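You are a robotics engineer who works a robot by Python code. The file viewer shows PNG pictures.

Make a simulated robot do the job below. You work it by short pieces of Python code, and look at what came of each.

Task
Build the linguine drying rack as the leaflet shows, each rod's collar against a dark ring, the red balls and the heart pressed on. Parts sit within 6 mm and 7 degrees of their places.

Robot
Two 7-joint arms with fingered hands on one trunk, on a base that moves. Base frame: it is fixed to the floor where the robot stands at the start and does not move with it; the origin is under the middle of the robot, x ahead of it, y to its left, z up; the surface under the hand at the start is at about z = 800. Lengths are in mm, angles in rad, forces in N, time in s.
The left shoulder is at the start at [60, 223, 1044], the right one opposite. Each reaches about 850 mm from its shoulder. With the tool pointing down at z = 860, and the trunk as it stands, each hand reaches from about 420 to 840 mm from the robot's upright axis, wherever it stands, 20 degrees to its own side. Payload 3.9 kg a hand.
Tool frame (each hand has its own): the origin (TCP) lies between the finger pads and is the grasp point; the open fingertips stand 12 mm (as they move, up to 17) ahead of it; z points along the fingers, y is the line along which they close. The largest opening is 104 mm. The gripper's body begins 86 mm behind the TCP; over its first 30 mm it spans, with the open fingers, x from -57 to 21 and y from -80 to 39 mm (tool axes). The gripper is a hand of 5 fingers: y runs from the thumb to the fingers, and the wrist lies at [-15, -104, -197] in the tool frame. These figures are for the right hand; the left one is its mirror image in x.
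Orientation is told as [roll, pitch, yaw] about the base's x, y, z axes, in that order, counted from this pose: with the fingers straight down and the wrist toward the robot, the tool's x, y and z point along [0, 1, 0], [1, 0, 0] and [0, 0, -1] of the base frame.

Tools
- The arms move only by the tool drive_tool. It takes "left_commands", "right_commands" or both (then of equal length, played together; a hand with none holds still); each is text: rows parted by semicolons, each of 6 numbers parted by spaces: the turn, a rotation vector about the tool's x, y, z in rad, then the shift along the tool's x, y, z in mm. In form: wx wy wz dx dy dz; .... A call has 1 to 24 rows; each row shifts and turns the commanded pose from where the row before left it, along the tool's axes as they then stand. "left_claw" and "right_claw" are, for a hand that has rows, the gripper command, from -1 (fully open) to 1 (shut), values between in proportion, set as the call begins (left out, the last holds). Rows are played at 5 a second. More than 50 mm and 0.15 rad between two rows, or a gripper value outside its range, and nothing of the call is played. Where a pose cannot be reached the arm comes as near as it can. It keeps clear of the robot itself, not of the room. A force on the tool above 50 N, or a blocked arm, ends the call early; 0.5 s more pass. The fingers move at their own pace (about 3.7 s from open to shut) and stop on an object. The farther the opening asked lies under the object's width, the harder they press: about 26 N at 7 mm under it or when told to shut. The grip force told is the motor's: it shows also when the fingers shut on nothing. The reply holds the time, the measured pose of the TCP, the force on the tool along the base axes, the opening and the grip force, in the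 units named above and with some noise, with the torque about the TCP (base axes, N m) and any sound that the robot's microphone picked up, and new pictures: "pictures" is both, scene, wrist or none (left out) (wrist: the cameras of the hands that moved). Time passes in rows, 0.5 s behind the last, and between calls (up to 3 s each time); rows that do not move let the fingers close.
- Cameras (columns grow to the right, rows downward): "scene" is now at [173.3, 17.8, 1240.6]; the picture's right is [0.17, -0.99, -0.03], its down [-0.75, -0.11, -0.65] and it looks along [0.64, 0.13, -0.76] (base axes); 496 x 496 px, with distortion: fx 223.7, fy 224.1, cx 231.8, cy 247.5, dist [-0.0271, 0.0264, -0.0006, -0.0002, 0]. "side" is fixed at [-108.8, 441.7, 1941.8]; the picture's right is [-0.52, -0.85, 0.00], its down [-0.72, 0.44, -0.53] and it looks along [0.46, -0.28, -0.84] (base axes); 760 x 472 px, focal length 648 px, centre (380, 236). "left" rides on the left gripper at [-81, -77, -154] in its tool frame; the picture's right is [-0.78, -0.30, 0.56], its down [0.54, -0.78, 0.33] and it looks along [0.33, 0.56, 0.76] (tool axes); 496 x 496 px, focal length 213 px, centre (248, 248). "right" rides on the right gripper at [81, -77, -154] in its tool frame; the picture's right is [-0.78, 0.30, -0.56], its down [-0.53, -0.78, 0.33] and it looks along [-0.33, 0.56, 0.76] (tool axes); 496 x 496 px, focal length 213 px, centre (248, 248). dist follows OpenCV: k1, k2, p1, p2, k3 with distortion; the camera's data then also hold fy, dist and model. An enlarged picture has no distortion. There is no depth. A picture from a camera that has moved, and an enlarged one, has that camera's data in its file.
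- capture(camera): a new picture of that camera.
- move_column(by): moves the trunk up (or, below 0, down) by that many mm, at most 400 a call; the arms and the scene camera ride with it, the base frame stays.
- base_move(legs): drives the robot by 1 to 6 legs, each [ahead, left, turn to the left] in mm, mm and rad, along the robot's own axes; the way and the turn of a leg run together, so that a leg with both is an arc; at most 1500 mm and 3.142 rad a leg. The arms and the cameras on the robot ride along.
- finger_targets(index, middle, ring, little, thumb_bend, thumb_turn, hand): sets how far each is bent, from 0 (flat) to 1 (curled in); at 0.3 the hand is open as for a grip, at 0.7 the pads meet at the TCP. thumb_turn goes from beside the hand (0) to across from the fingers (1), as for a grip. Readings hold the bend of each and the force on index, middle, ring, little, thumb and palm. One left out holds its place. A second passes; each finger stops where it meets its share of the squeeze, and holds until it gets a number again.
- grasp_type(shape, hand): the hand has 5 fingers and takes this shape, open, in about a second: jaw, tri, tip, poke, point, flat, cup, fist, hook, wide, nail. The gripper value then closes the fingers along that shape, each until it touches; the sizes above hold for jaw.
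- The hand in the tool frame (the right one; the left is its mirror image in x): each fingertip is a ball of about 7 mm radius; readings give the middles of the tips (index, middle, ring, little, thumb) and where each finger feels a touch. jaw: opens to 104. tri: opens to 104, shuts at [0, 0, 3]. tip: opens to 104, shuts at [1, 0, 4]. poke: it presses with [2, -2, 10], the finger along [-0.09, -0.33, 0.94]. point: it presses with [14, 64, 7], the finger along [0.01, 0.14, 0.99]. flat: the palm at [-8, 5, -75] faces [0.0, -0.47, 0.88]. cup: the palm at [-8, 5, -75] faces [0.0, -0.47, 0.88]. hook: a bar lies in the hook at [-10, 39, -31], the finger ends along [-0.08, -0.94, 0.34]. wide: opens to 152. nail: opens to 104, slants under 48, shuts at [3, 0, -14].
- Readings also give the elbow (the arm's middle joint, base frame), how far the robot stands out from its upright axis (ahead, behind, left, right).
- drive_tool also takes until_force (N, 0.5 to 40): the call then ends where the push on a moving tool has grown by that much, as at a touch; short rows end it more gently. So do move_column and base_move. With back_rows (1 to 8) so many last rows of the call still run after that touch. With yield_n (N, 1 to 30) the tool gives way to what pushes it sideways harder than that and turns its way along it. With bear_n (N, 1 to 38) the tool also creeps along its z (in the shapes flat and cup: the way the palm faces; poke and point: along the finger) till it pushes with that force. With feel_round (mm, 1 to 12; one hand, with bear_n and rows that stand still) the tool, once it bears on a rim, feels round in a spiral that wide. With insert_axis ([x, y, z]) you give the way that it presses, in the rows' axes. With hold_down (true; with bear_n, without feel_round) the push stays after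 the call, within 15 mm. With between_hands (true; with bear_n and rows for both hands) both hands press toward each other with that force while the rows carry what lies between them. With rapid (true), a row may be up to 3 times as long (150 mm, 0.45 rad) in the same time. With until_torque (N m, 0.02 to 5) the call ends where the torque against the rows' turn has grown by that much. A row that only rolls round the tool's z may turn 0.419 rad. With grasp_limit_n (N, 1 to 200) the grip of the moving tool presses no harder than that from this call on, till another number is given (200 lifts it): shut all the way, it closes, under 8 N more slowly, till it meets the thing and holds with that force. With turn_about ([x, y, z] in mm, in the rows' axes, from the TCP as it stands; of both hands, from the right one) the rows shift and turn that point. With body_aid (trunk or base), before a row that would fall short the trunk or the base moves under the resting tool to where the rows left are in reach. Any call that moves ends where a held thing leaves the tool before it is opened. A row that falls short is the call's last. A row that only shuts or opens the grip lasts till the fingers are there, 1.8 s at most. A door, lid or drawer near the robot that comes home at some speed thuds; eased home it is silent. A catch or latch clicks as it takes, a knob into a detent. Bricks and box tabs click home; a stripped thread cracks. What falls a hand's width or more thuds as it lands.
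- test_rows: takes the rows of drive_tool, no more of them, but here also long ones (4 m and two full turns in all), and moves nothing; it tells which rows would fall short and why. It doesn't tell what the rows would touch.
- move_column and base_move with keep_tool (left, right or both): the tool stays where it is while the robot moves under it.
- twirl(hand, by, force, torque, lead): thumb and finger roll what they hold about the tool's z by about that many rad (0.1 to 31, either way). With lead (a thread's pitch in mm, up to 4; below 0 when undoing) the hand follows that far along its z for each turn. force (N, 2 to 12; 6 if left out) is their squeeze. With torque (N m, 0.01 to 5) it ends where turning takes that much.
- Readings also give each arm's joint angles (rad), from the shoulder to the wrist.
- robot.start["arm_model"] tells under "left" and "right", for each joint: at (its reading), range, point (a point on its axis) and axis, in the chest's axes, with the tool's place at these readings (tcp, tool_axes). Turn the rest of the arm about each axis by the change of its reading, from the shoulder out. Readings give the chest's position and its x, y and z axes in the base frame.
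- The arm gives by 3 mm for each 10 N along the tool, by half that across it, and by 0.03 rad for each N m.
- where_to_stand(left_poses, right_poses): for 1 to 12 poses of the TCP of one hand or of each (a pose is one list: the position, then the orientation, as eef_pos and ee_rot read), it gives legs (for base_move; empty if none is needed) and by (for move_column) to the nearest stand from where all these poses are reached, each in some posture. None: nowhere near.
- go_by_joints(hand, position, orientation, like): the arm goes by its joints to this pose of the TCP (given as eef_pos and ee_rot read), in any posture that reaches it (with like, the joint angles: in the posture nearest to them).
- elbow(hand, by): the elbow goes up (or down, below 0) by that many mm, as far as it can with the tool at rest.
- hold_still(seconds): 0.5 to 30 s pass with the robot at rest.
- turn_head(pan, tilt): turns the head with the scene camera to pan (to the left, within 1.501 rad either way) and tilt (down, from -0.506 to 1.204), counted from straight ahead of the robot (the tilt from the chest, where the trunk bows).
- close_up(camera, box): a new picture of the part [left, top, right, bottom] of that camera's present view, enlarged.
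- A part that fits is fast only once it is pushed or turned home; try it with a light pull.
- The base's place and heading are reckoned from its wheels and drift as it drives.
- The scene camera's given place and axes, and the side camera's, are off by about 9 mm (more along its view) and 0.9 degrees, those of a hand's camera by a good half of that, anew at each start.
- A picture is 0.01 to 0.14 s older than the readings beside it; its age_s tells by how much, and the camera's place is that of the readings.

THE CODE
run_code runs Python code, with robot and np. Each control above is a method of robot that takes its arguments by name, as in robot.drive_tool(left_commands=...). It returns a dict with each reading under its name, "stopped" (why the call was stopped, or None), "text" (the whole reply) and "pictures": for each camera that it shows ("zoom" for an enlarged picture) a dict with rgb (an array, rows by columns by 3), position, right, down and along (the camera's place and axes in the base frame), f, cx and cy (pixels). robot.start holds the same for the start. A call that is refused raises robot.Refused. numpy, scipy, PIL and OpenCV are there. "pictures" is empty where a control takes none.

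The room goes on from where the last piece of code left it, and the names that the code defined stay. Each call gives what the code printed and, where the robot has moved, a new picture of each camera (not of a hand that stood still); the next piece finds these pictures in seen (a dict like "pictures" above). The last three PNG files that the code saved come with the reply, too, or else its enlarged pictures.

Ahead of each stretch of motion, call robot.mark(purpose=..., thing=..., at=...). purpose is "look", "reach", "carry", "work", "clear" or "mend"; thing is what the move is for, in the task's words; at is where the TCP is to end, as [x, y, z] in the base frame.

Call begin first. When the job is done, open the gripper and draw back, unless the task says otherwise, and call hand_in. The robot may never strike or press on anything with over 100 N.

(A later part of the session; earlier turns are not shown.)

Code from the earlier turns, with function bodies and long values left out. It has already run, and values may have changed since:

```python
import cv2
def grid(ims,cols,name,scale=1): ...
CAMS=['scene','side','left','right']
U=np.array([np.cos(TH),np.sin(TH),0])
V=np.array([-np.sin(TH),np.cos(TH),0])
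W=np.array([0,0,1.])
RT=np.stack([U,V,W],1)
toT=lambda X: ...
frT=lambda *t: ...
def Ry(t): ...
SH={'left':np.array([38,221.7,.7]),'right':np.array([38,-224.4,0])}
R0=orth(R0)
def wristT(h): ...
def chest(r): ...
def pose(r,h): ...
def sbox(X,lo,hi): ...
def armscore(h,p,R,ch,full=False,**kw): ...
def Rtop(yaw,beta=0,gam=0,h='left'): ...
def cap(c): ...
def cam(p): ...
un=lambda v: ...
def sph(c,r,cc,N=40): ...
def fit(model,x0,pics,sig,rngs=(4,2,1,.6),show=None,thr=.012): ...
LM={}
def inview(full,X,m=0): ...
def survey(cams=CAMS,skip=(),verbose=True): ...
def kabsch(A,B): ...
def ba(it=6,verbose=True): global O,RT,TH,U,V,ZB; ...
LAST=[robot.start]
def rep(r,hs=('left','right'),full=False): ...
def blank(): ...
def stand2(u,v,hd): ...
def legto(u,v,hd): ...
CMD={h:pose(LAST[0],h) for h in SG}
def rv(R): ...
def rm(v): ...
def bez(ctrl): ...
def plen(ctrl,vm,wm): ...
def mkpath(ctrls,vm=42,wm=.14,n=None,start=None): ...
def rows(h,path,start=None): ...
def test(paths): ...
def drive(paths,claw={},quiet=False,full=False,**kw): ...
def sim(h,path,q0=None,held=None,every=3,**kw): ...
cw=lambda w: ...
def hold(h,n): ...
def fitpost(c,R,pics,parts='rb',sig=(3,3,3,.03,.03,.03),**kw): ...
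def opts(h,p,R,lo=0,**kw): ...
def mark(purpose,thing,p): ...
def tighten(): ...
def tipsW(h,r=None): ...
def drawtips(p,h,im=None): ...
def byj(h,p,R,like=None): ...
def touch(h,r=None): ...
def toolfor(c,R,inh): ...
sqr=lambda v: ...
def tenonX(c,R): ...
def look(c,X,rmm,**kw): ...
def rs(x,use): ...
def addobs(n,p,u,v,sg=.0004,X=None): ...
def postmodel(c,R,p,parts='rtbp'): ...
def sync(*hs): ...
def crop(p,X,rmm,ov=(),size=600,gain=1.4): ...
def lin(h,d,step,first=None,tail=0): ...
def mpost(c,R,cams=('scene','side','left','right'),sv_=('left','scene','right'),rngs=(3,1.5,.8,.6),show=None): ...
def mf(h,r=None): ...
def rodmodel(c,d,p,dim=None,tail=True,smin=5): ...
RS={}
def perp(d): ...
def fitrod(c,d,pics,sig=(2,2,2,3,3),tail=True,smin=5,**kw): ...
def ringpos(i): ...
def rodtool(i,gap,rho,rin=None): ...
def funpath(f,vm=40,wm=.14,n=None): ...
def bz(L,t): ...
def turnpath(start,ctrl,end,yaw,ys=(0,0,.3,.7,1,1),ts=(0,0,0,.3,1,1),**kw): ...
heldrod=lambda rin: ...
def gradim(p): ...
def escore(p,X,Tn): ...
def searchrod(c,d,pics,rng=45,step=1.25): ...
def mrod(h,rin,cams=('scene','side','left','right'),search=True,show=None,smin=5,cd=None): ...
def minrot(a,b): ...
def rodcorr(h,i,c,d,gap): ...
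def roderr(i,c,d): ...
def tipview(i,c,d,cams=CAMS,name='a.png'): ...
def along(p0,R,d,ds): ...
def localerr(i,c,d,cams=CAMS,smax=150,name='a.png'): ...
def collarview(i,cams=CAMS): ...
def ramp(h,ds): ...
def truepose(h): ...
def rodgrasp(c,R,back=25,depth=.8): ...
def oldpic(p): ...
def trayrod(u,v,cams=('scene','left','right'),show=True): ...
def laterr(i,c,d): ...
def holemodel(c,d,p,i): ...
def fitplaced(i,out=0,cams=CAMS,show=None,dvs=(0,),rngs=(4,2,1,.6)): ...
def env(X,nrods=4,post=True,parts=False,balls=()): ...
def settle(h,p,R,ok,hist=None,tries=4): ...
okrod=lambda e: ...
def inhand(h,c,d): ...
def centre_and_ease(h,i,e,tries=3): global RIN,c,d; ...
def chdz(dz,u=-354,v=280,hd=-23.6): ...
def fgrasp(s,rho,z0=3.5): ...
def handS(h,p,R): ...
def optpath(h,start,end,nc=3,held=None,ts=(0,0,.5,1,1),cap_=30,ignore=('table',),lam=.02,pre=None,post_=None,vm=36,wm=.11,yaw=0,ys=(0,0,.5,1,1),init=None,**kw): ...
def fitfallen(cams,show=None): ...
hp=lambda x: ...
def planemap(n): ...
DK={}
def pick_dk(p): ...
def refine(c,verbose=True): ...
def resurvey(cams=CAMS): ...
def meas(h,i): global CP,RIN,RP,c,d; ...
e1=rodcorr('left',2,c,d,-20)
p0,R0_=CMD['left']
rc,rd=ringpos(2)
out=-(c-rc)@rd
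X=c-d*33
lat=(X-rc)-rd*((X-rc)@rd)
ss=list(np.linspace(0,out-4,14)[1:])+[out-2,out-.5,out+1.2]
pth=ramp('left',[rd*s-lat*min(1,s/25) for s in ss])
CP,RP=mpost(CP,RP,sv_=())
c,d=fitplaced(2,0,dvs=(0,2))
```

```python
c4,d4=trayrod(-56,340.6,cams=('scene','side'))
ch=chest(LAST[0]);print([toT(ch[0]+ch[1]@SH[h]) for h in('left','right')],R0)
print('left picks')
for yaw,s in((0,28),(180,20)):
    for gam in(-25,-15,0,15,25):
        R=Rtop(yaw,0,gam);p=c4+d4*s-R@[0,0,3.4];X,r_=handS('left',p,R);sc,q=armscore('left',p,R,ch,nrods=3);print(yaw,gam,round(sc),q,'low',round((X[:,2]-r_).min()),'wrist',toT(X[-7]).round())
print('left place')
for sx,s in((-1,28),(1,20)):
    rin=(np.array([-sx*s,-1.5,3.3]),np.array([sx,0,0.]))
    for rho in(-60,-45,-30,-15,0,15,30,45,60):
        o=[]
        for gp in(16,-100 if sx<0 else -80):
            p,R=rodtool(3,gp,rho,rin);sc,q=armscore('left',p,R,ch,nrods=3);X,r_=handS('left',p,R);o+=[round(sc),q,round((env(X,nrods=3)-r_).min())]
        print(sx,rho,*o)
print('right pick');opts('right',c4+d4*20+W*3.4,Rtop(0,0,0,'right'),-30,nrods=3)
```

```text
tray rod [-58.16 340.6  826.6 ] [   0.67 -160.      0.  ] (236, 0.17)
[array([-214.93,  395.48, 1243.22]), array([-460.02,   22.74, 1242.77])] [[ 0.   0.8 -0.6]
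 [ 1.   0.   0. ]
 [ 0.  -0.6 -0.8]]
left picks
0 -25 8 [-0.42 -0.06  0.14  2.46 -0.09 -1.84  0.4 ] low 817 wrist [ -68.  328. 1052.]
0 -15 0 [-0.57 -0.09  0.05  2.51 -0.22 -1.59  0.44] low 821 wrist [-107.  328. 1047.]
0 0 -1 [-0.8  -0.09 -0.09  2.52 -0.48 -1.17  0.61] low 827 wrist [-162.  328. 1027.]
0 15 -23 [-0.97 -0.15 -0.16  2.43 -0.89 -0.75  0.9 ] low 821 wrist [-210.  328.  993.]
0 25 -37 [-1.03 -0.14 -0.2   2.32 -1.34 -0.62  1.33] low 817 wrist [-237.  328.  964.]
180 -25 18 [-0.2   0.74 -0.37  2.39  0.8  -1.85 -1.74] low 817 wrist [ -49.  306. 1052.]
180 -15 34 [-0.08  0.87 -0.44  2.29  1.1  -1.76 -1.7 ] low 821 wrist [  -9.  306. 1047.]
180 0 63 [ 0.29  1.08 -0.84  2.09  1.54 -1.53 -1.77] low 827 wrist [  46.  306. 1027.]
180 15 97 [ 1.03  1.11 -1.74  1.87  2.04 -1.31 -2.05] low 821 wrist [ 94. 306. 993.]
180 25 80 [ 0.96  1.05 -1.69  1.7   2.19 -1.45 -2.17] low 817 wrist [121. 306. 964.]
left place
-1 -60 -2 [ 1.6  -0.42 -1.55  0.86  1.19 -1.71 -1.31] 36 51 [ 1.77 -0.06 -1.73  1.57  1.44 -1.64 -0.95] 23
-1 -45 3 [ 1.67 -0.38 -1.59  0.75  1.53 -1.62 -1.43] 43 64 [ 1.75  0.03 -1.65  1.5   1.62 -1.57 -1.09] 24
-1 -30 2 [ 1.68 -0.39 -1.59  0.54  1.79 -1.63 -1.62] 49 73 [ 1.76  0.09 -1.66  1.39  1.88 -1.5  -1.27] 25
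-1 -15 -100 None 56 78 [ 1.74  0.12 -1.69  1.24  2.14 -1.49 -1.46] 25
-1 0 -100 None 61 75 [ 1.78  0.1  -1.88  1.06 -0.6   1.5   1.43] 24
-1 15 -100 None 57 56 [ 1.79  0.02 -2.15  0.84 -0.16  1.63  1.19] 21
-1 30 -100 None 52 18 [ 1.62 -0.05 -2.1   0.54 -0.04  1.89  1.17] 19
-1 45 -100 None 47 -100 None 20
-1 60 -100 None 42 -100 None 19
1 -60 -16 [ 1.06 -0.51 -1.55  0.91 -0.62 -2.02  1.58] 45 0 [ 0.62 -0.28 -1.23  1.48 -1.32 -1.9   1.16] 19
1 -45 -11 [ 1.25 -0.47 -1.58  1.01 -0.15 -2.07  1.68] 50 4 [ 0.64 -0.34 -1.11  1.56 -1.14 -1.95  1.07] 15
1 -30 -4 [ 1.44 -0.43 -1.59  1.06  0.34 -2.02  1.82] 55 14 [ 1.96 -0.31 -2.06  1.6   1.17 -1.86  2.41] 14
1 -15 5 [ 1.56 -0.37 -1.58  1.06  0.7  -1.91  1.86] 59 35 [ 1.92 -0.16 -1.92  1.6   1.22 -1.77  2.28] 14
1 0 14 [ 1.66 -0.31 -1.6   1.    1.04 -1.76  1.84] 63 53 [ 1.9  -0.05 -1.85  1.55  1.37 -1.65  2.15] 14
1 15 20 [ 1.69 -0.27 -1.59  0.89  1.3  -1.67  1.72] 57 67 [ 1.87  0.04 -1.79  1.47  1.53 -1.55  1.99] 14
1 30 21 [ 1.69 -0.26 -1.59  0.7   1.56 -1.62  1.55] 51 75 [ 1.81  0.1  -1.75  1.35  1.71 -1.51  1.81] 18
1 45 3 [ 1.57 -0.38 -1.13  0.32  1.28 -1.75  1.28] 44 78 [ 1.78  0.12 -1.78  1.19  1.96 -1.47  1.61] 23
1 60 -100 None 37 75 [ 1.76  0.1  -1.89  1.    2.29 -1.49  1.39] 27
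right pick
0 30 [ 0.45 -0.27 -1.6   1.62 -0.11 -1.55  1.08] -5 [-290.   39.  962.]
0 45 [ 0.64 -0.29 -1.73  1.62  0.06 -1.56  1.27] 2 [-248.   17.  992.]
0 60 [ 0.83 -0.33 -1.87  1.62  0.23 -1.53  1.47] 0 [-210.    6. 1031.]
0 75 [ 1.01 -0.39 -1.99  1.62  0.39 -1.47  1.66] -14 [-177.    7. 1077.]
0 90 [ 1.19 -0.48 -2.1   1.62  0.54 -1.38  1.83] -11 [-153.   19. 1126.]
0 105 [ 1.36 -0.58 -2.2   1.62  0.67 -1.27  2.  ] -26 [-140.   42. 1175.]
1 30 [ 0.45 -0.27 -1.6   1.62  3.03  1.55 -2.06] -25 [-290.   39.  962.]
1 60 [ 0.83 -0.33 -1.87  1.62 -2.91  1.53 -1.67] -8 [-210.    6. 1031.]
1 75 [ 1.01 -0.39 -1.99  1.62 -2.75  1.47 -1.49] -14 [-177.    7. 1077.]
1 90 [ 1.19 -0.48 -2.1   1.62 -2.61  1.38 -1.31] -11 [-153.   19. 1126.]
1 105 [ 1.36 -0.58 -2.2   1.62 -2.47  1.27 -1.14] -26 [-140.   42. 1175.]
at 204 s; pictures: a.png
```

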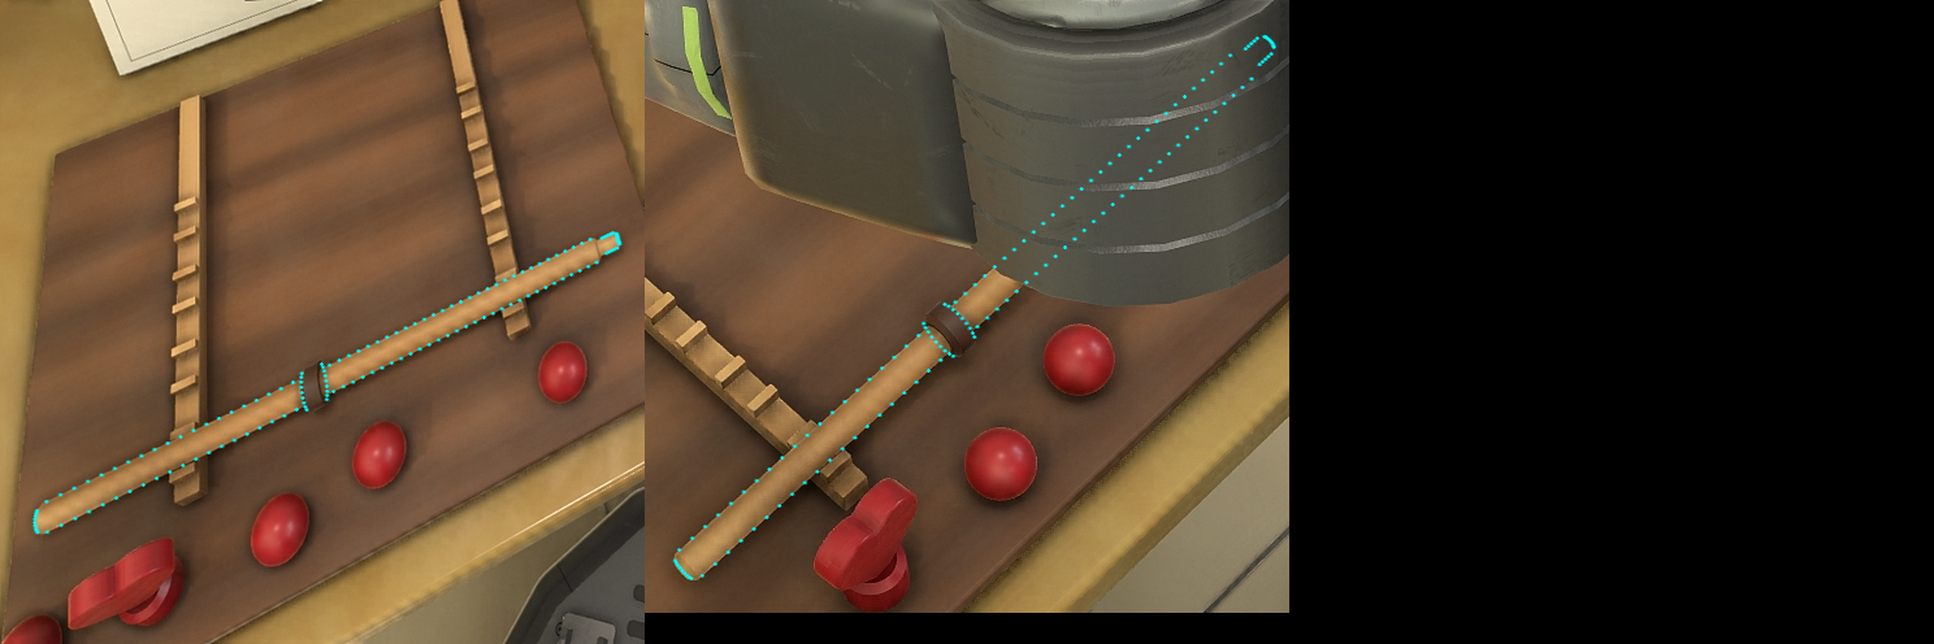

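```python
_env0=env
TRAY={k:LM[k].copy() for k in('b1','b2','b3','b4')};TRAYH=[True];OTHER=[None]
def armS(h,r=None):
    r=r or LAST[0];p,R=pose(r,h);X,rr=handS(h,p,R);ch=chest(r);S_=ch[0]+ch[1]@SH[h];E=np.array(r[h+'_elbow']);Wr=p+R@wristT(h);t=np.linspace(0,1,7)[:,None]
    return np.r_[X,E+(Wr-E)*t,S_+(E-S_)*t],np.r_[rr,np.full(7,48),np.full(7,58)]
def env(X,parts=False,**kw):
    D=_env0(X,parts=True,**kw)
    for k,c_ in TRAY.items(): D[k]=np.linalg.norm(X-c_,axis=-1)-13
    if TRAYH[0]: D['heart']=sbox(toT(X),[-114,406,800],[-88,450,861])
    if OTHER[0] is not None: D['other']=(np.linalg.norm(X[...,None,:]-OTHER[0][0],axis=-1)-OTHER[0][1]).min(-1)
    return D if parts else np.min(list(D.values()),0)
OTHER[0]=armS('right')
print({k:toT(v) for k,v in TRAY.items()})
R=Rtop(180,0,15)@Ry(.02);G=(c4+d4*45-R@[0,-1.2,3.3],R);print(R.T@d4)
Gp=(G[0]+W*24+U*3,R)
p0,R0_=CMD['left']
pth=optpath('left',CMD['left'],Gp,nrods=3,pre=-R0_[:,2]*50+U*15,post_=W*60+U*8,yaw=-90,ys=(0,0,.3,.8,1,1),ts=(0,0,.5,1,1),init=[frT(90,150,1080),frT(20,290,980)],vm=34,wm=.13,cap_=28,lam=.02,ignore=('table','b2','b3'))
q=sim('left',pth,nrods=3,every=2);test({'left':pth})
RIN4=((c4-G[0])@R,R.T@d4);E=rodtool(3,14,15,RIN4);print(toT(E[0]))
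pc=optpath('left',(G[0]+W*20,R),E,held=heldrod(RIN4),nrods=3,pre=W*90,yaw=180,ys=(0,0,0.05,.3,.7,1,1),ts=(0,0,.5,1,1),init=[frT(0,300,1150),frT(40,100,1250),frT(0,-170,1200)],vm=34,wm=.12,cap_=35,lam=.02,ignore=('table','b2','b3'))
sim('left',pc,q0=q,held=heldrod(RIN4),nrods=3,every=2)
for g_ in(-57,-65,-72,-80): sim('left',[rodtool(3,g_,15,RIN4)],q0=[1.8,0,-1.8,1.4,1.5,-1.5,2],nrods=3)
blank()
```

```text
{'b1': array([-102.24,  221.54,  818.19]), 'b2': array([-97.52, 317.74, 818.29]), 'b3': array([-106.67,  366.65,  818.27]), 'b4': array([-102.34,  477.3 ,  817.14])}
[ 1.   -0.    0.02]
ctrl [[148.0, 290.0, 1030.0], [20.0, 137.0, 903.0]]
0 T [  52.   10. 1049.] q [ 1.27  0.94 -1.43  2.07  1.11 -0.44  0.28] dq 0.13 arm 66 hand post 14 
2 T [  70.   70. 1050.] q [ 1.19  1.1  -1.32  2.04  1.81 -0.5  -0.49] dq 0.40 arm 72 hand post 40 
4 T [  77.  127. 1030.] q [ 1.06  1.18 -1.2   1.92  2.24 -0.77 -1.06] dq 0.23 arm 89 hand rod2 59 
6 T [  70.  167. 1002.] q [ 0.99  1.17 -1.15  1.81  2.33 -1.04 -1.33] dq 0.13 arm 80 hand rod2 40 
8 T [ 52. 195. 973.] q [ 0.95  1.13 -1.15  1.75  2.31 -1.25 -1.51] dq 0.09 arm 83 hand rod2 29 
10 T [ 26. 218. 943.] q [ 0.91  1.08 -1.17  1.75  2.24 -1.39 -1.64] dq 0.07 arm 92 hand rod2 31 
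12 T [ -8. 246. 913.] q [ 0.85  1.06 -1.19  1.81  2.13 -1.49 -1.75] dq 0.06 arm 78 hand rod2 40 
14 T [-45. 284. 879.] q [ 0.7   1.07 -1.15  1.91  1.98 -1.55 -1.84] dq 0.09 arm 69 hand table 62 
16 T [-55. 296. 854.] q [ 0.61  1.06 -1.12  1.9   1.91 -1.55 -1.89] dq 0.02 arm 69 hand b2 33 
every row is in reach
left fingertips at the last pose, as now bent (base frame): [[461.0, 172.0, 852.0], [466.0, 155.0, 853.0], [498.0, 149.0, 916.0], [504.0, 138.0, 921.0], [483.0, 168.0, 848.0]]
[   3.11 -151.5  1070.83]
ctrl [[210.0, 125.0, 1027.0], [-171.0, 199.0, 1303.0], [167.0, -193.0, 1117.0]]
0 T [-55. 294. 866.] q [ 0.64  1.07 -1.12  1.92  1.93 -1.55 -1.86] dq 0.03 arm 69 hand b2 45 held heart 26
2 T [-25. 270. 920.] q [ 0.86  1.09 -1.19  1.93  2.05 -1.55 -1.76] dq 0.11 arm 69 hand rod2 64 held heart 68
4 T [  3. 238. 971.] q [ 1.07  1.1  -1.26  1.92  2.15 -1.48 -1.6 ] dq 0.11 arm 78 hand rod2 37 held rod2 37
6 T [  20.  206. 1018.] q [ 1.26  1.12 -1.33  1.96  2.18 -1.36 -1.36] dq 0.13 arm 83 hand rod2 30 held rod2 34
8 T [  26.  178. 1055.] q [ 1.42  1.11 -1.38  2.01  2.14 -1.24 -1.07] dq 0.15 arm 75 hand rod2 44 held rod2 48
10 T [  28.  152. 1083.] q [ 1.54  1.08 -1.41  2.06  2.04 -1.14 -0.74] dq 0.17 arm 68 hand rod2 69 held rod2 64
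12 T [  28.  126. 1106.] q [ 1.62  1.02 -1.42  2.1   1.89 -1.1  -0.36] dq 0.19 arm 63 hand post 61 held rod2 83
14 T [  27.  100. 1124.] q [ 1.67  0.93 -1.4   2.1   1.72 -1.14  0.02] dq 0.19 arm 61 hand post 50 held post 80
16 T [  27.   72. 1137.] q [ 1.7   0.81 -1.38  2.08  1.56 -1.23  0.37] dq 0.17 arm 65 hand post 36 held post 54
18 T [  29.   43. 1145.] q [ 1.71  0.67 -1.36  2.02  1.45 -1.36  0.66] dq 0.14 arm 75 hand post 33 held post 30
20 T [  31.   12. 1149.] q [ 1.71  0.53 -1.35  1.91  1.36 -1.5   0.9 ] dq 0.11 arm 76 hand post 39 held post 30
22 T [  36.  -21. 1148.] q [ 1.7   0.39 -1.35  1.77  1.29 -1.61  1.1 ] dq 0.10 arm 59 hand post 38 held post 32
24 T [  41.  -57. 1141.] q [ 1.69  0.24 -1.37  1.59  1.24 -1.7   1.27] dq 0.10 arm 47 hand post 43 held post 45
26 T [  47.  -95. 1128.] q [ 1.68  0.09 -1.39  1.36  1.2  -1.74  1.41] dq 0.12 arm 39 hand post 69 held post 51
28 T [  46. -136. 1104.] q [ 1.65 -0.08 -1.42  1.09  1.16 -1.76  1.54] dq 0.14 arm 37 hand post 93 held post 37
30 T [  12. -153. 1074.] q [ 1.61 -0.18 -1.44  1.03  1.16 -1.78  1.72] dq 0.08 arm 33 hand rod2 61 held post 13
31 T [   3. -152. 1071.] q [ 1.6  -0.18 -1.45  1.06  1.16 -1.79  1.75] dq 0.03 arm 33 hand rod2 54 held post 11
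0 T [   3.  -81. 1071.] q [ 1.87  0.04 -1.79  1.46  1.54 -1.57  1.97] dq 0.07 arm 66 hand post 13 
0 T [   3.  -73. 1071.] q [ 1.87  0.06 -1.79  1.5   1.54 -1.57  1.99] dq 0.10 arm 66 hand post 6 
0 T [   3.  -66. 1071.] q [ 1.88  0.08 -1.79  1.53  1.54 -1.56  2.  ] dq 0.13 arm 66 hand post -0 
0 T [   2.  -58. 1071.] q [ 1.88  0.1  -1.8   1.57  1.54 -1.56  2.01] dq 0.17 arm 66 hand post -5
at 204 s; pictures: scene, side, z.png
```

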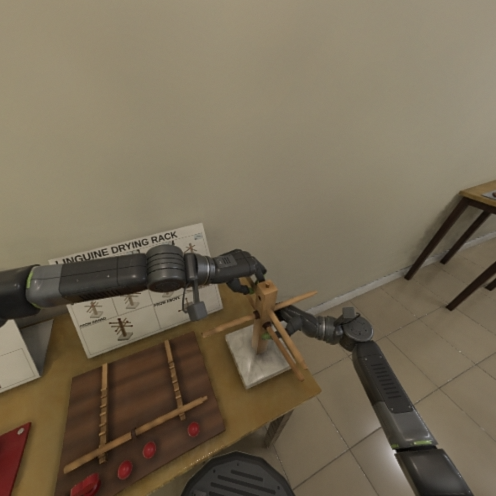

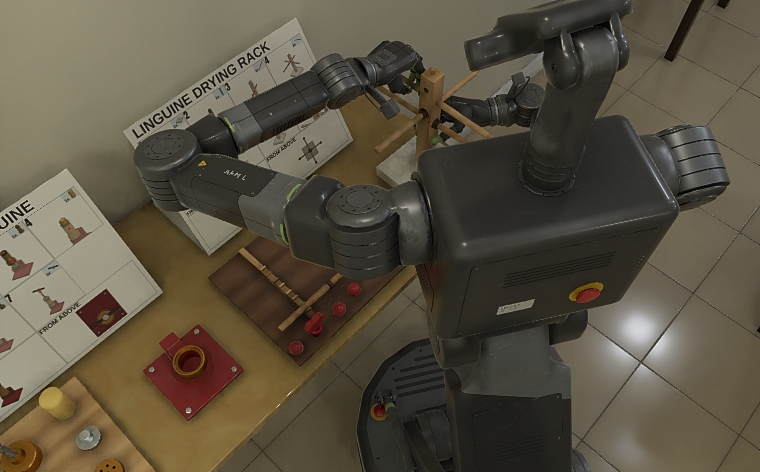

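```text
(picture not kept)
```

```python
def joinpath(fs,vm=34,wm=.13):
    """chain of dense pose lists -> evenly timed rows"""
    Ps=[p for f in fs for p in f];S=np.r_[0,np.cumsum([max(np.linalg.norm(b[0]-a[0])/vm,np.linalg.norm(rv(a[1].T@b[1]))/wm)+1e-9 for a,b in zip(Ps,Ps[1:])])]
    n=int(np.ceil(S[-1]+1.6));w=np.ones(n);w[0]=.5;w[-1]=.3;w[-2]=.65;out=[]
    for x in np.cumsum(w)/w.sum()*S[-1]:
        i=min(np.searchsorted(S,x)-1,len(Ps)-2);t=(x-S[i])/(S[i+1]-S[i]);a,b=Ps[i],Ps[i+1];out.append((a[0]+(b[0]-a[0])*t,a[1]@rm(rv(a[1].T@b[1])*t)))
    return out
p0,R0_=CMD['left'];s1=(p0-R0_[:,2]*22+U*2,R0_)
pth=optpath('left',s1,Gp,nrods=3,pre=-R0_[:,2]*30+U*10+V*10,post_=W*60+U*8,yaw=-90,ys=(0,0,.3,.8,1,1),ts=(0,0,.5,1,1),init=[frT(90,150,1080),frT(20,290,980)],vm=32,wm=.12,cap_=40,lam=.02,ignore=('table','b2','b3'))
pth=hold('left',4)+[(p0-R0_[:,2]*7+U*.5,R0_),s1]+pth
q=sim('left',pth,nrods=3,every=2);print(len(pth))
mark('clear','third rod',s1[0])
r=drive({'left':pth[:4]},claw={'left':cw(20)},quiet=True)
mark('reach','fourth rod',G[0])
r=drive({'left':pth[4:]},full=True)
for k in CAMS: refine(k)
c4,d4=trayrod(-58,340.6,cams=('scene','side','left'));inhand('left',c4,d4)
```

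```text
ctrl [[230.0, 288.0, 1029.0], [-32.0, 173.0, 932.0]]
0 T [  47.   -2. 1040.] q [ 1.26  0.9  -1.46  2.06  0.99 -0.44  0.39] dq 0.01 arm 68 hand rod3 2 
2 T [  47.   -2. 1040.] q [ 1.26  0.9  -1.46  2.06  0.99 -0.44  0.39] dq 0.00 arm 68 hand rod3 2 
4 T [  47.    1. 1047.] q [ 1.27  0.91 -1.45  2.07  1.01 -0.45  0.38] dq 0.03 arm 66 hand rod3 6 
6 T [  55.   21. 1065.] q [ 1.3   0.98 -1.41  2.1   1.2  -0.46  0.22] dq 0.13 arm 63 hand post 17 
8 T [  81.   74. 1060.] q [ 1.21  1.12 -1.31  2.02  1.86 -0.52 -0.52] dq 0.38 arm 74 hand post 52 
10 T [  94.  129. 1041.] q [ 1.1   1.19 -1.2   1.89  2.26 -0.78 -1.05] dq 0.23 arm 91 hand rod2 81 
12 T [  89.  170. 1016.] q [ 1.02  1.19 -1.15  1.79  2.36 -1.04 -1.32] dq 0.12 arm 76 hand rod2 63 
14 T [ 69. 200. 991.] q [ 0.96  1.16 -1.13  1.74  2.35 -1.24 -1.48] dq 0.09 arm 78 hand rod2 49 
16 T [ 39. 223. 964.] q [ 0.91  1.13 -1.13  1.76  2.28 -1.38 -1.59] dq 0.06 arm 87 hand rod2 38 
18 T [  3. 244. 936.] q [ 0.85  1.11 -1.14  1.82  2.19 -1.46 -1.69] dq 0.05 arm 81 hand rod2 39 
20 T [-35. 271. 902.] q [ 0.76  1.08 -1.15  1.9   2.05 -1.53 -1.78] dq 0.07 arm 72 hand rod2 69 
22 T [-54. 295. 863.] q [ 0.63  1.07 -1.12  1.91  1.92 -1.55 -1.88] dq 0.06 arm 69 hand b2 42 
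23 T [-55. 296. 854.] q [ 0.61  1.06 -1.12  1.9   1.91 -1.55 -1.89] dq 0.02 arm 69 hand b2 33 
24
left err T [-1.21  0.4  -1.9 ] deg [0.11 0.01 0.08]
t 210.6 stopped: None []
left T [-56.49 296.07 852.2 ] rot [ 0.02 -0.26 -2.88] F [-0.57  0.57  0.  ] M [0.   0.01 0.01] w 19.4 g 0.1 
   q [0.934, 1.093, -1.534, 1.901, 2.021, -1.382, -1.948] ff [0.0, 0.1, 0.0, 0.0, 0.0, 0.1]
   tips [[-9.1, 17.3, 3.9], [7.6, 17.0, 4.1], [25.5, -6.6, -55.4], [36.6, -8.5, -61.7], [0.2, -17.6, 2.6]] []
scene [('L', 83), ('M', 6)] dk [-0.05  0.48 -0.17] [ 0.58 -1.39 -0.83] res 0.05
side [('L', 73), ('M', 1)] dk [-0.08 -0.15  0.01] [-0.13  0.07 -0.02] res 0.05
left no features
right [('L', 26), ('M', 2)] dk [-0.38 -0.38  2.08] [-0.81 -0.69 -0.83] res 0.06
tray rod [-58.15 340.33 826.6 ] [   0.71 -160.      0.  ] (328, 0.24)
in hand: at x=0 [ 0.   -5.22 25.11] dir [99.98 -0.24  1.74] collar [-44.71  -5.11  24.33]
at 211 s; pictures: scene, left, side, a.png
```

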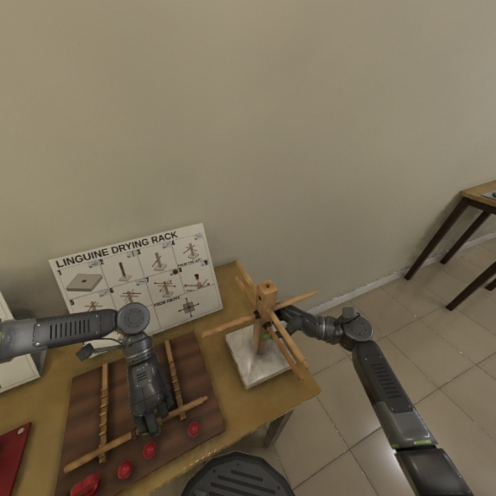

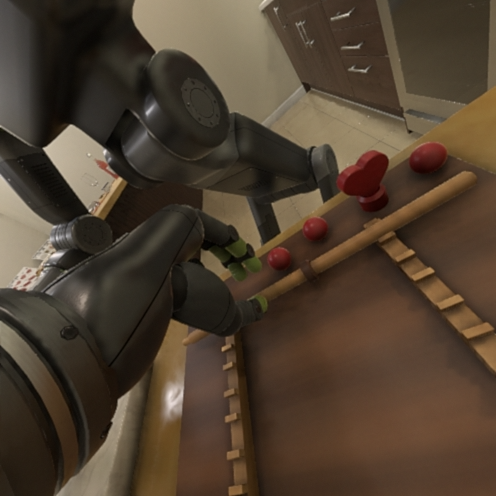

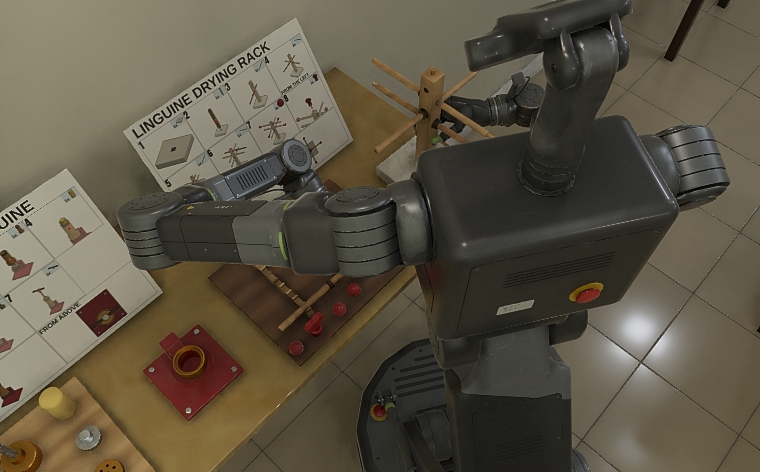

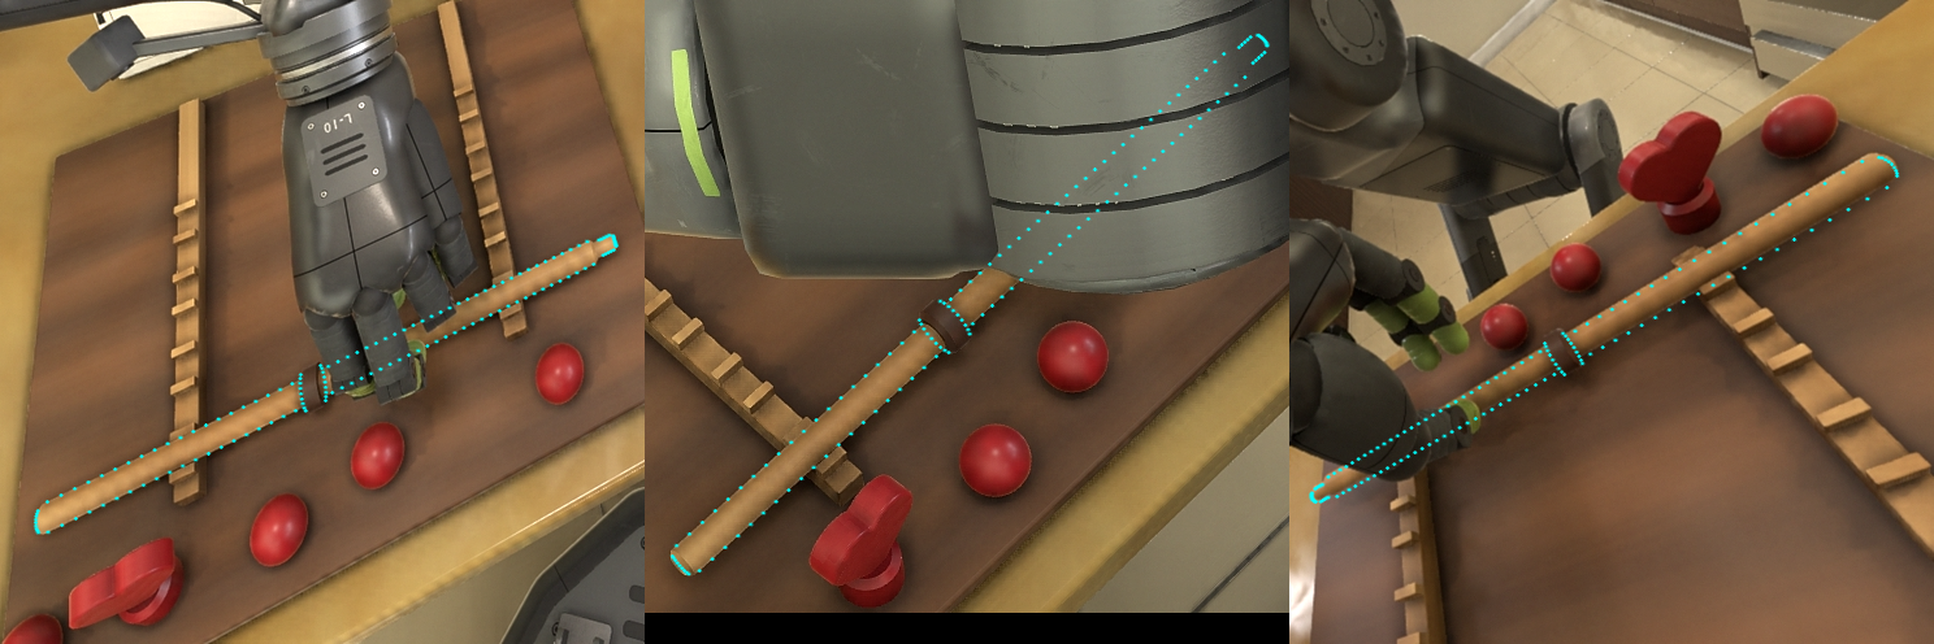

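```python
def trayfit(h,rod=True,cams=('scene','side'),show=None,free=True):
    """joint fit of tray parts and the hand camera's pose"""
    global c4,d4
    full=cap(h);bs=list(TRAY);pics=[];RS.clear()
    for k in (tuple(cams) if free else ())+(h,):
        f_=cap(k)
        for b in bs:
            if inview(f_,TRAY[b],8): p=look(k,TRAY[b],22);p['what']=b;pics.append(p)
        if rod: p=look(k,[c4-d4*135,c4+d4*168],12);p['what']='rod';pics.append(p)
    a,b_=perp(d4);dk0=np.zeros(6)
    def g(x): return c4+d4*x[6]+a*x[7]+b_*x[8],un(d4*160+a*x[9]+b_*x[10])
    def ball(x,i): return TRAY[bs[i]]*[1,1,0]+[x[12+2*i],x[13+2*i],ZBALL[0]+x[11]]
    def model(x,p):
        if p['cam']==h: p['dk']=x[:6]
        return rodmodel(*g(x),p) if p['what']=='rod' else sph(ball(x,bs.index(p['what'])),12.95,cam(p)[0],48)
    s_=1.5 if free else .15
    x=fit(model,np.zeros(12+2*len(bs)),pics,[.8,.8,.8,.002,.002,.002]+[s_]*5+[s_/3]+[s_]*2*len(bs),rngs=(4,2.5,1.2,.7,.5),show=show)
    DK[(h,)+tuple(np.round(full['position'],3))]=x[:6].copy();print('dk',x[:3],x[3:6]*1000,fit.q)
    if free:
        B=[ball(x,i) for i in range(len(bs))]
        for b,X in zip(bs,B): TRAY[b]=X
        ZBALL[0]+=x[11];print({k:toT(v) for k,v in TRAY.items()})
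        if rod: c4,d4=g(x);print('rod',toT(c4),d4@RT*160)
ZBALL=[818.4]
sh=[];trayfit('left',show=sh);inhand('left',c4,d4)
p=look('left',[c4-d4*135,c4+d4*168],12);cc_,dd_=fitrod(c4,d4,[p],sig=(2,2,2,1,1),rngs=(1.5,.8,.5));print(fit.q);inhand('left',cc_,dd_)
grid([cv2.resize(sqr(s),(380,380)) for s in sh],5,'a.png')
HP={'left':look('left',frT(-102,428,835),40),'side':look('side',frT(-102,428,835),40),'scene':look('scene',frT(-102,428,835),40),'right':look('right',frT(-102,428,835),40)}
```

```text
dk [ 0.17  1.15 -0.63] [-2.53  0.45 -0.62] (806, 0.13)
{'b1': array([-102.3 ,  221.32,  818.08]), 'b2': array([-97.54, 317.57, 818.08]), 'b3': array([-106.79,  366.5 ,  818.08]), 'b4': array([-105.15,  476.78,  818.08])}
rod [-58.02 340.28 826.37] [   0.76 -160.     -0.24]
in hand: at x=0 [ 0.   -3.63 25.23] dir [99.98 -0.13  1.88] collar [-45.07  -3.57  24.38]
(128, 0.16)
in hand: at x=0 [ 0.   -3.94 24.57] dir [99.97  0.1   2.32] collar [-45.11  -3.99  23.53]
at 211 s; pictures: a.png
```

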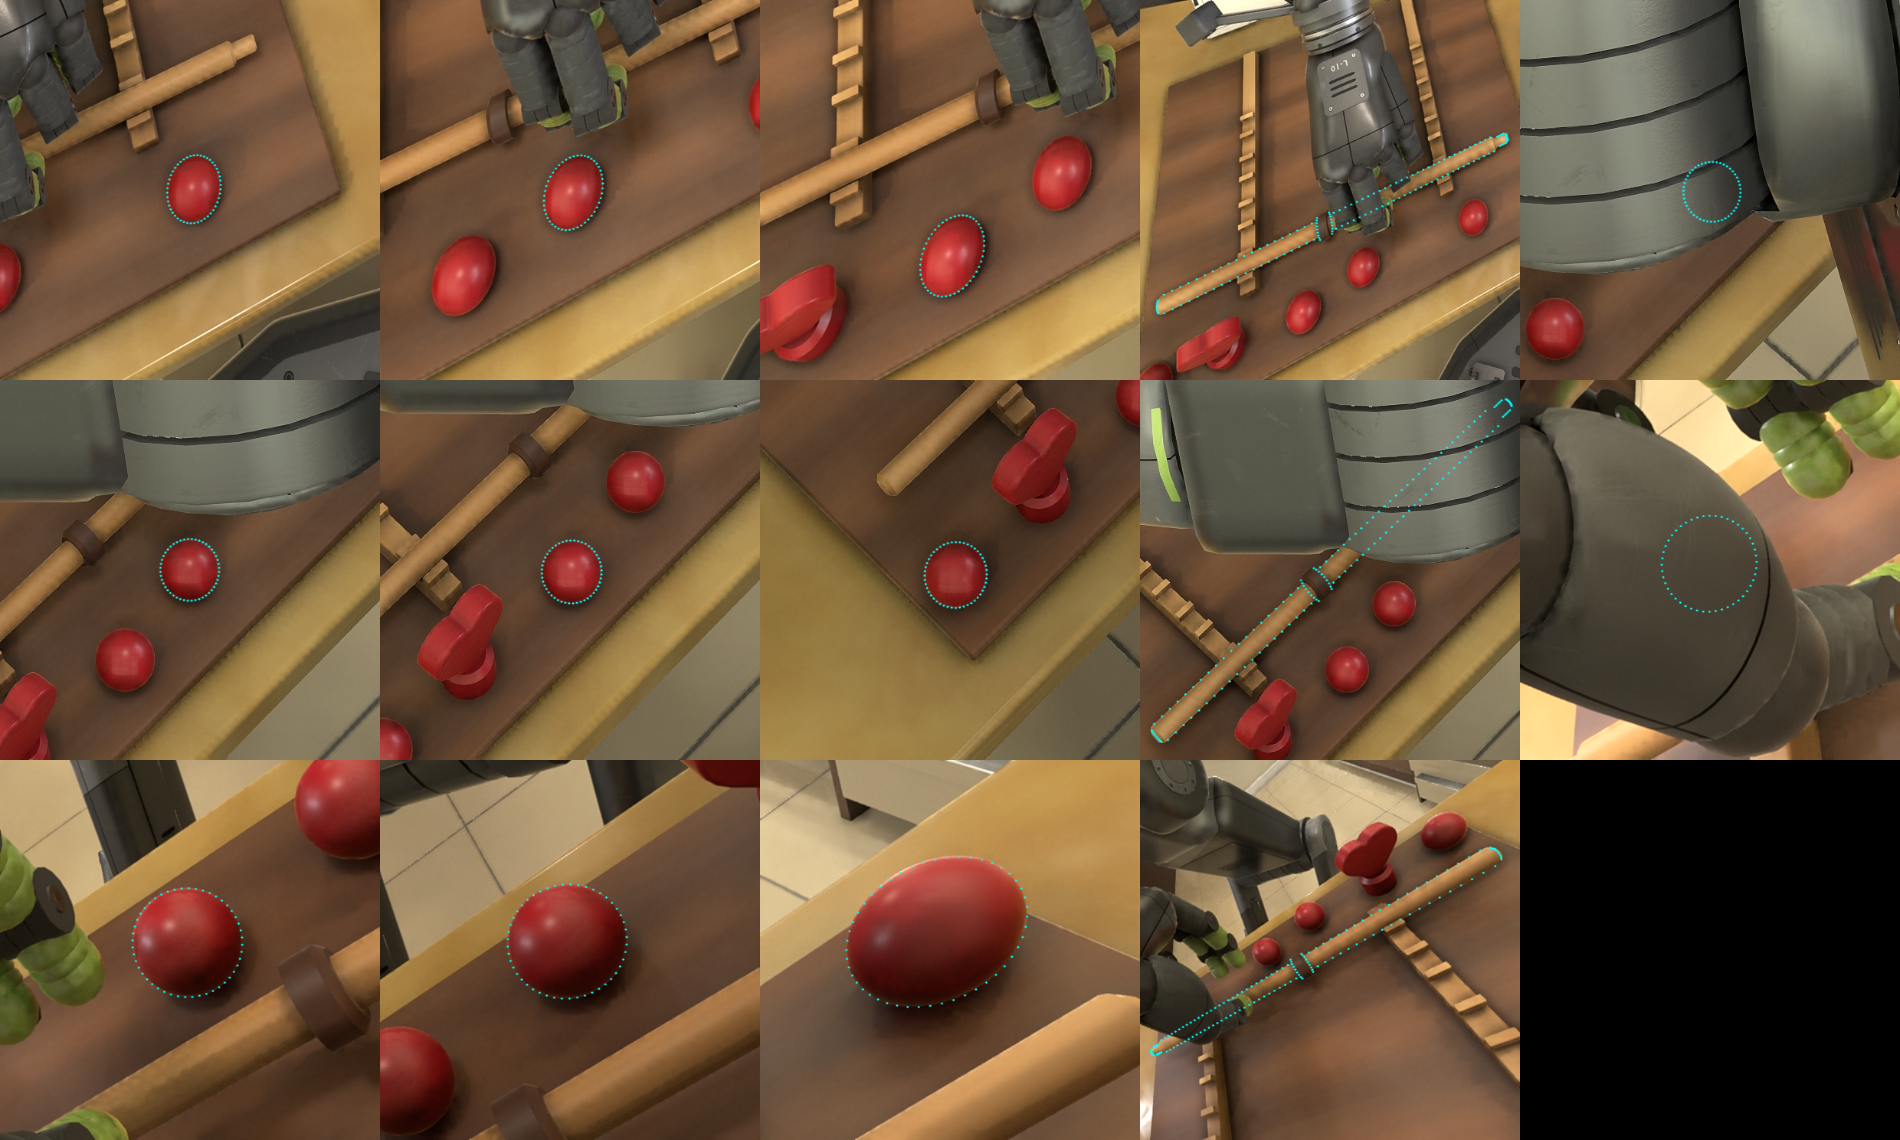

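```python
R=CMD['left'][1];G=(c4+d4*44-R@[0,-.5,3.6],R)
res0=truepose('left')[0]-CMD['left'][0];print(res0@RT)
tgt=(G[0]-res0*.6,R)
r=drive(mkpath({'left':[(tgt[0]+W*12+U*2,R),tgt]},vm=12,n=4))
for k in range(3):
    trayfit('left',free=False);a,b=inhand('left',c4,d4);o=a-b*a[0]/b[0];print(toT(pose(LAST[0],'left')[0]),toT(truepose('left')[0]))
    if 3.0<o[2]<4.2 and abs(o[1]+.8)<1.8:
        r=drive({'left':hold('left',2)},claw={'left':1},grasp_limit_n=18,full=True);break
    if k<2: r=drive({'left':ramp('left',[R@[0,(o[1]+.8)*.6,(o[2]-3.6)*.75]])},quiet=True)
grid([crop(look(k,G[0],40),G[0],38,gain=2.) for k in('left','scene','right')],3,'a.png')
```

```text
[ 0.45 -0.01 -2.49]
left err T [-1.13 -1.03 -0.  ] deg [ 0.11 -0.05  0.08]
t 211.7 stopped: None []
left T [-58.76 295.33 831.4 ] rot [ 0.02 -0.26 -2.88] F [ 0.1  -0.03  0.3 ] M [ 0.01 -0.    0.  ] w 19.4 g 0.0 
   q [0.895, 1.065, -1.545, 1.855, 1.997, -1.356, -1.981] ff [0.0, 0.0, 0.0, 0.1, 0.0, 0.0]
dk [ 0.26  0.29 -0.94] [-1.3  -0.2  -1.51] (268, 0.09)
in hand: at x=0 [ 0.   -1.18  5.09] dir [99.98 -0.11  1.85] collar [-44.77  -1.13   4.26]
[-58.76 295.33 831.4 ] [-57.64 295.6  831.52]
dk [-0.59 -0.28 -0.3 ] [-0.86 -0.51 -3.16] (275, 0.12)
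in hand: at x=0 [ 0.   -0.54  3.91] dir [99.98 -0.    1.77] collar [-43.67  -0.53   3.14]
[-57.39 296.93 829.6 ] [-57.32 296.67 830.22]
left err T [ 0.3   0.59 -0.57] deg [ 0.22 -0.05  0.06]
t 214.6 stopped: None []
left T [-57.39 296.93 829.7 ] rot [ 0.02 -0.26 -2.88] F [-0.24  0.27  0.2 ] M [ 0.05 -0.02 -0.01] w 4.4 g 18.2 
   q [0.894, 1.063, -1.545, 1.854, 1.995, -1.356, -1.981] ff [10.1, 7.1, 0.1, 0.1, 17.2, 0.1]
   tips [[-8.1, 8.9, 4.7], [9.0, 10.7, 2.6], [25.3, -6.9, -63.7], [35.7, -6.9, -70.2], [0.9, -12.0, 2.9]] [('left_touch', [[-8.6, 5.0, 5.5], [9.1, 4.8, 4.5], None, None, [1.4, -7.5, 4.2]])]
at 215 s; pictures: scene, left, side, a.png
```

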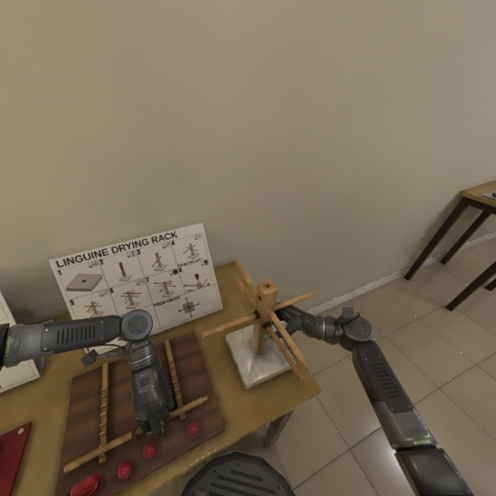

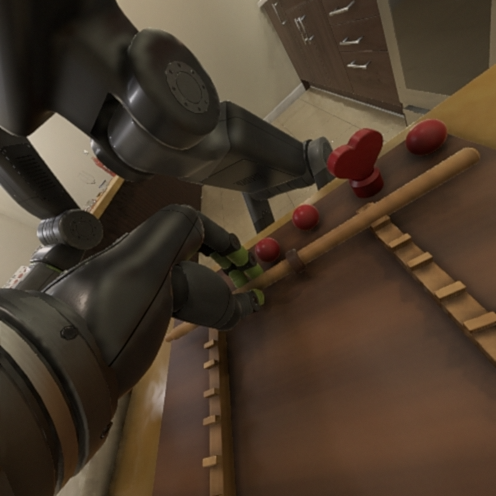

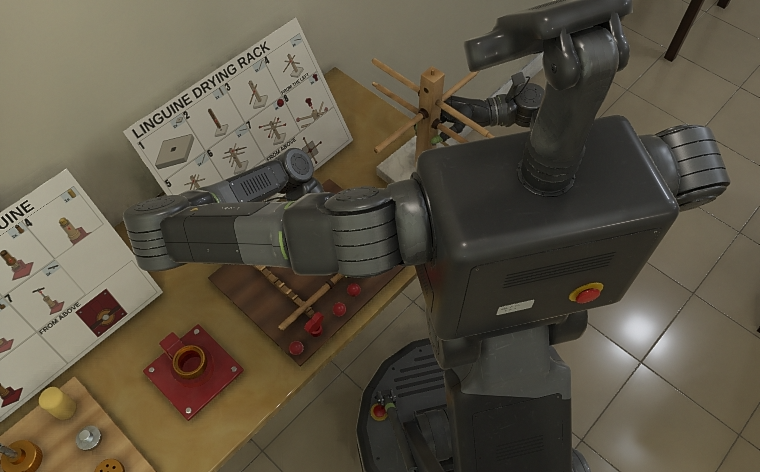

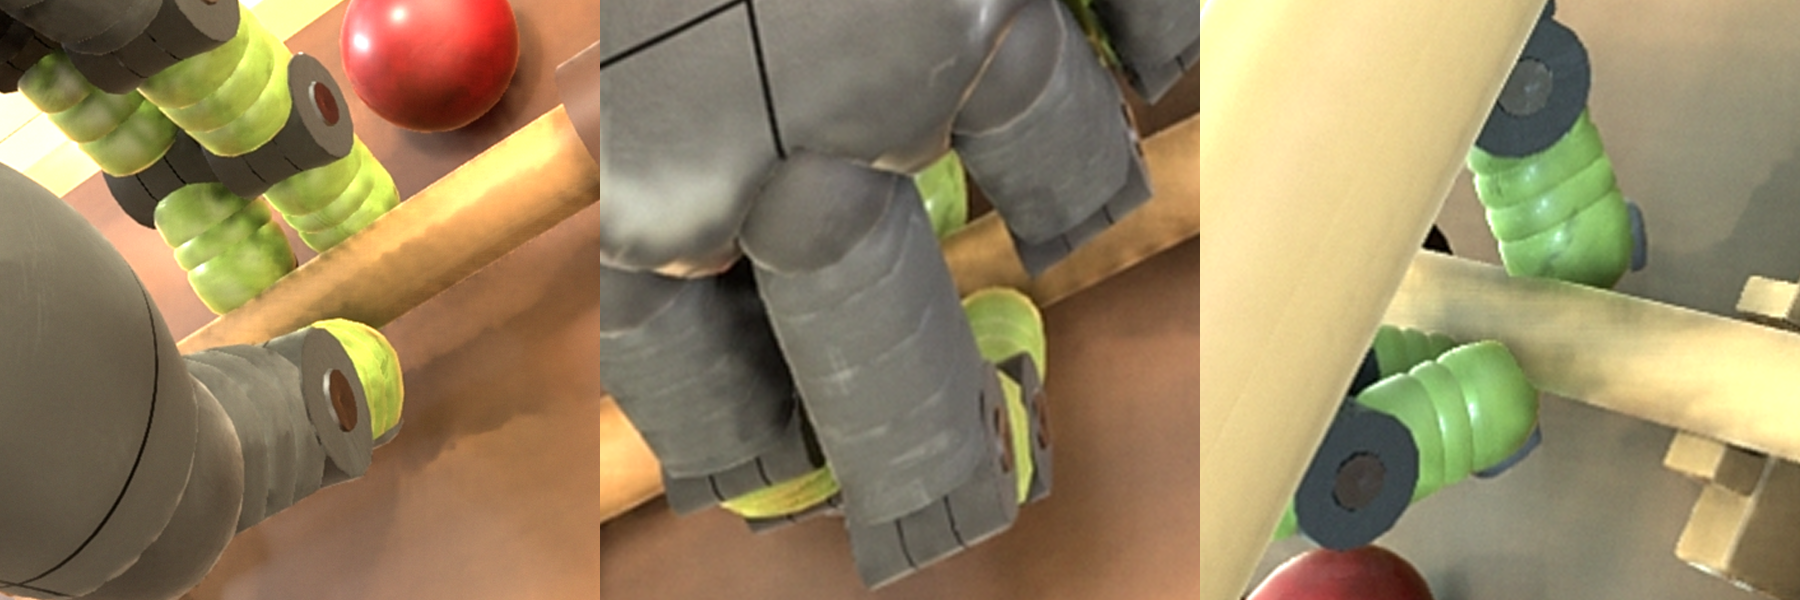

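```python
resurvey(('scene','side','right'))
c4o,d4o=c4.copy(),d4.copy()
trayfit('left',rod=False,free=False);print('unmoved rod:');inhand('left',c4,d4)
pics=[look(k,[c4-d4*135,c4+d4*168],12) for k in('left','scene','right','side')]
cc_,dd_=fitrod(c4,d4,pics[:1],sig=(2,2,2,2,2),rngs=(2.5,1.5,.8,.5));print(fit.q,toT(cc_),dd_@RT*160);inhand('left',cc_,dd_)
sh=[];cc_,dd_=fitrod(c4,d4,pics,sig=(2,2,2,2,2),rngs=(2.5,1.5,.8,.5),show=sh);print(fit.q,toT(cc_),dd_@RT*160);inhand('left',cc_,dd_)
grid([sqr(s) for s in sh],4,'a.png')
```

```text
dk [-0.75 -0.12 -0.51] [-0.3  -0.27 -2.67] (151, 0.07)
unmoved rod:
in hand: at x=0 [ 0.   -0.45  4.21] dir [99.99 -0.08  1.56] collar [-43.73  -0.42   3.53]
(124, 0.19) [-57.1  339.5  827.45] [  -0.2  -160.     -0.04]
in hand: at x=0 [ 0.   -0.79  2.94] dir [99.99  0.53  1.59] collar [-42.93  -1.02   2.26]
(438, 0.18) [-58.21 339.48 826.36] [  -0.23 -160.      0.03]
in hand: at x=0 [0.   0.   4.26] dir [99.99  0.56  1.55] collar [-42.93  -0.24   3.59]
at 215 s; pictures: a.png
```

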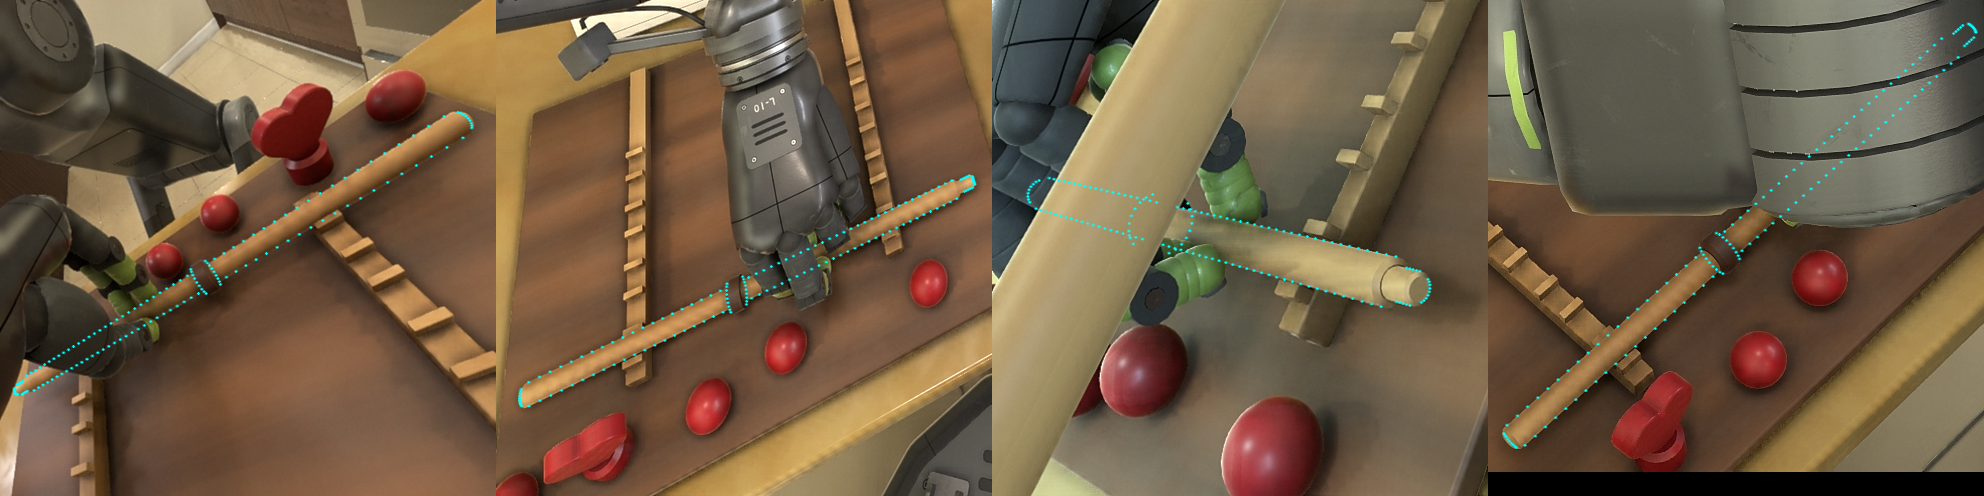

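```python
for k in range(3):
    r=robot.hold_still(seconds=.5);LAST[0]=r;print(r['left_touch'],r['left_fingertips'],r['left_grip_width'],r['left_grip_force'],mf('left',r))
```

```text
[[-7.7, 5.7, 5.0], [9.0, 4.8, 3.9], None, None, [1.1, -7.3, 3.7]] [[-8.1, 8.9, 4.7], [9.0, 10.7, 2.6], [25.8, -5.3, -65.0], [36.8, -6.2, -71.4], [0.9, -12.0, 2.9]] 4.4 17.9 [-0.34  0.3   0.5 ]
[[-8.1, 4.7, 4.6], [9.1, 4.7, 3.7], None, None, [1.6, -6.6, 4.4]] [[-8.1, 8.9, 4.7], [9.0, 10.7, 2.6], [25.8, -5.3, -65.0], [36.8, -6.2, -71.4], [0.9, -12.0, 2.9]] 4.4 17.5 [-0.22  0.64  0.35]
[[-8.1, 5.3, 5.2], [8.7, 4.5, 3.7], None, None, [1.3, -7.4, 3.9]] [[-8.1, 8.9, 4.7], [9.0, 10.7, 2.6], [25.8, -5.3, -65.0], [36.8, -6.2, -71.4], [0.9, -12.0, 2.9]] 4.4 18.0 [-0.04 -0.1   0.32]
at 216 s; pictures: scene, side
```

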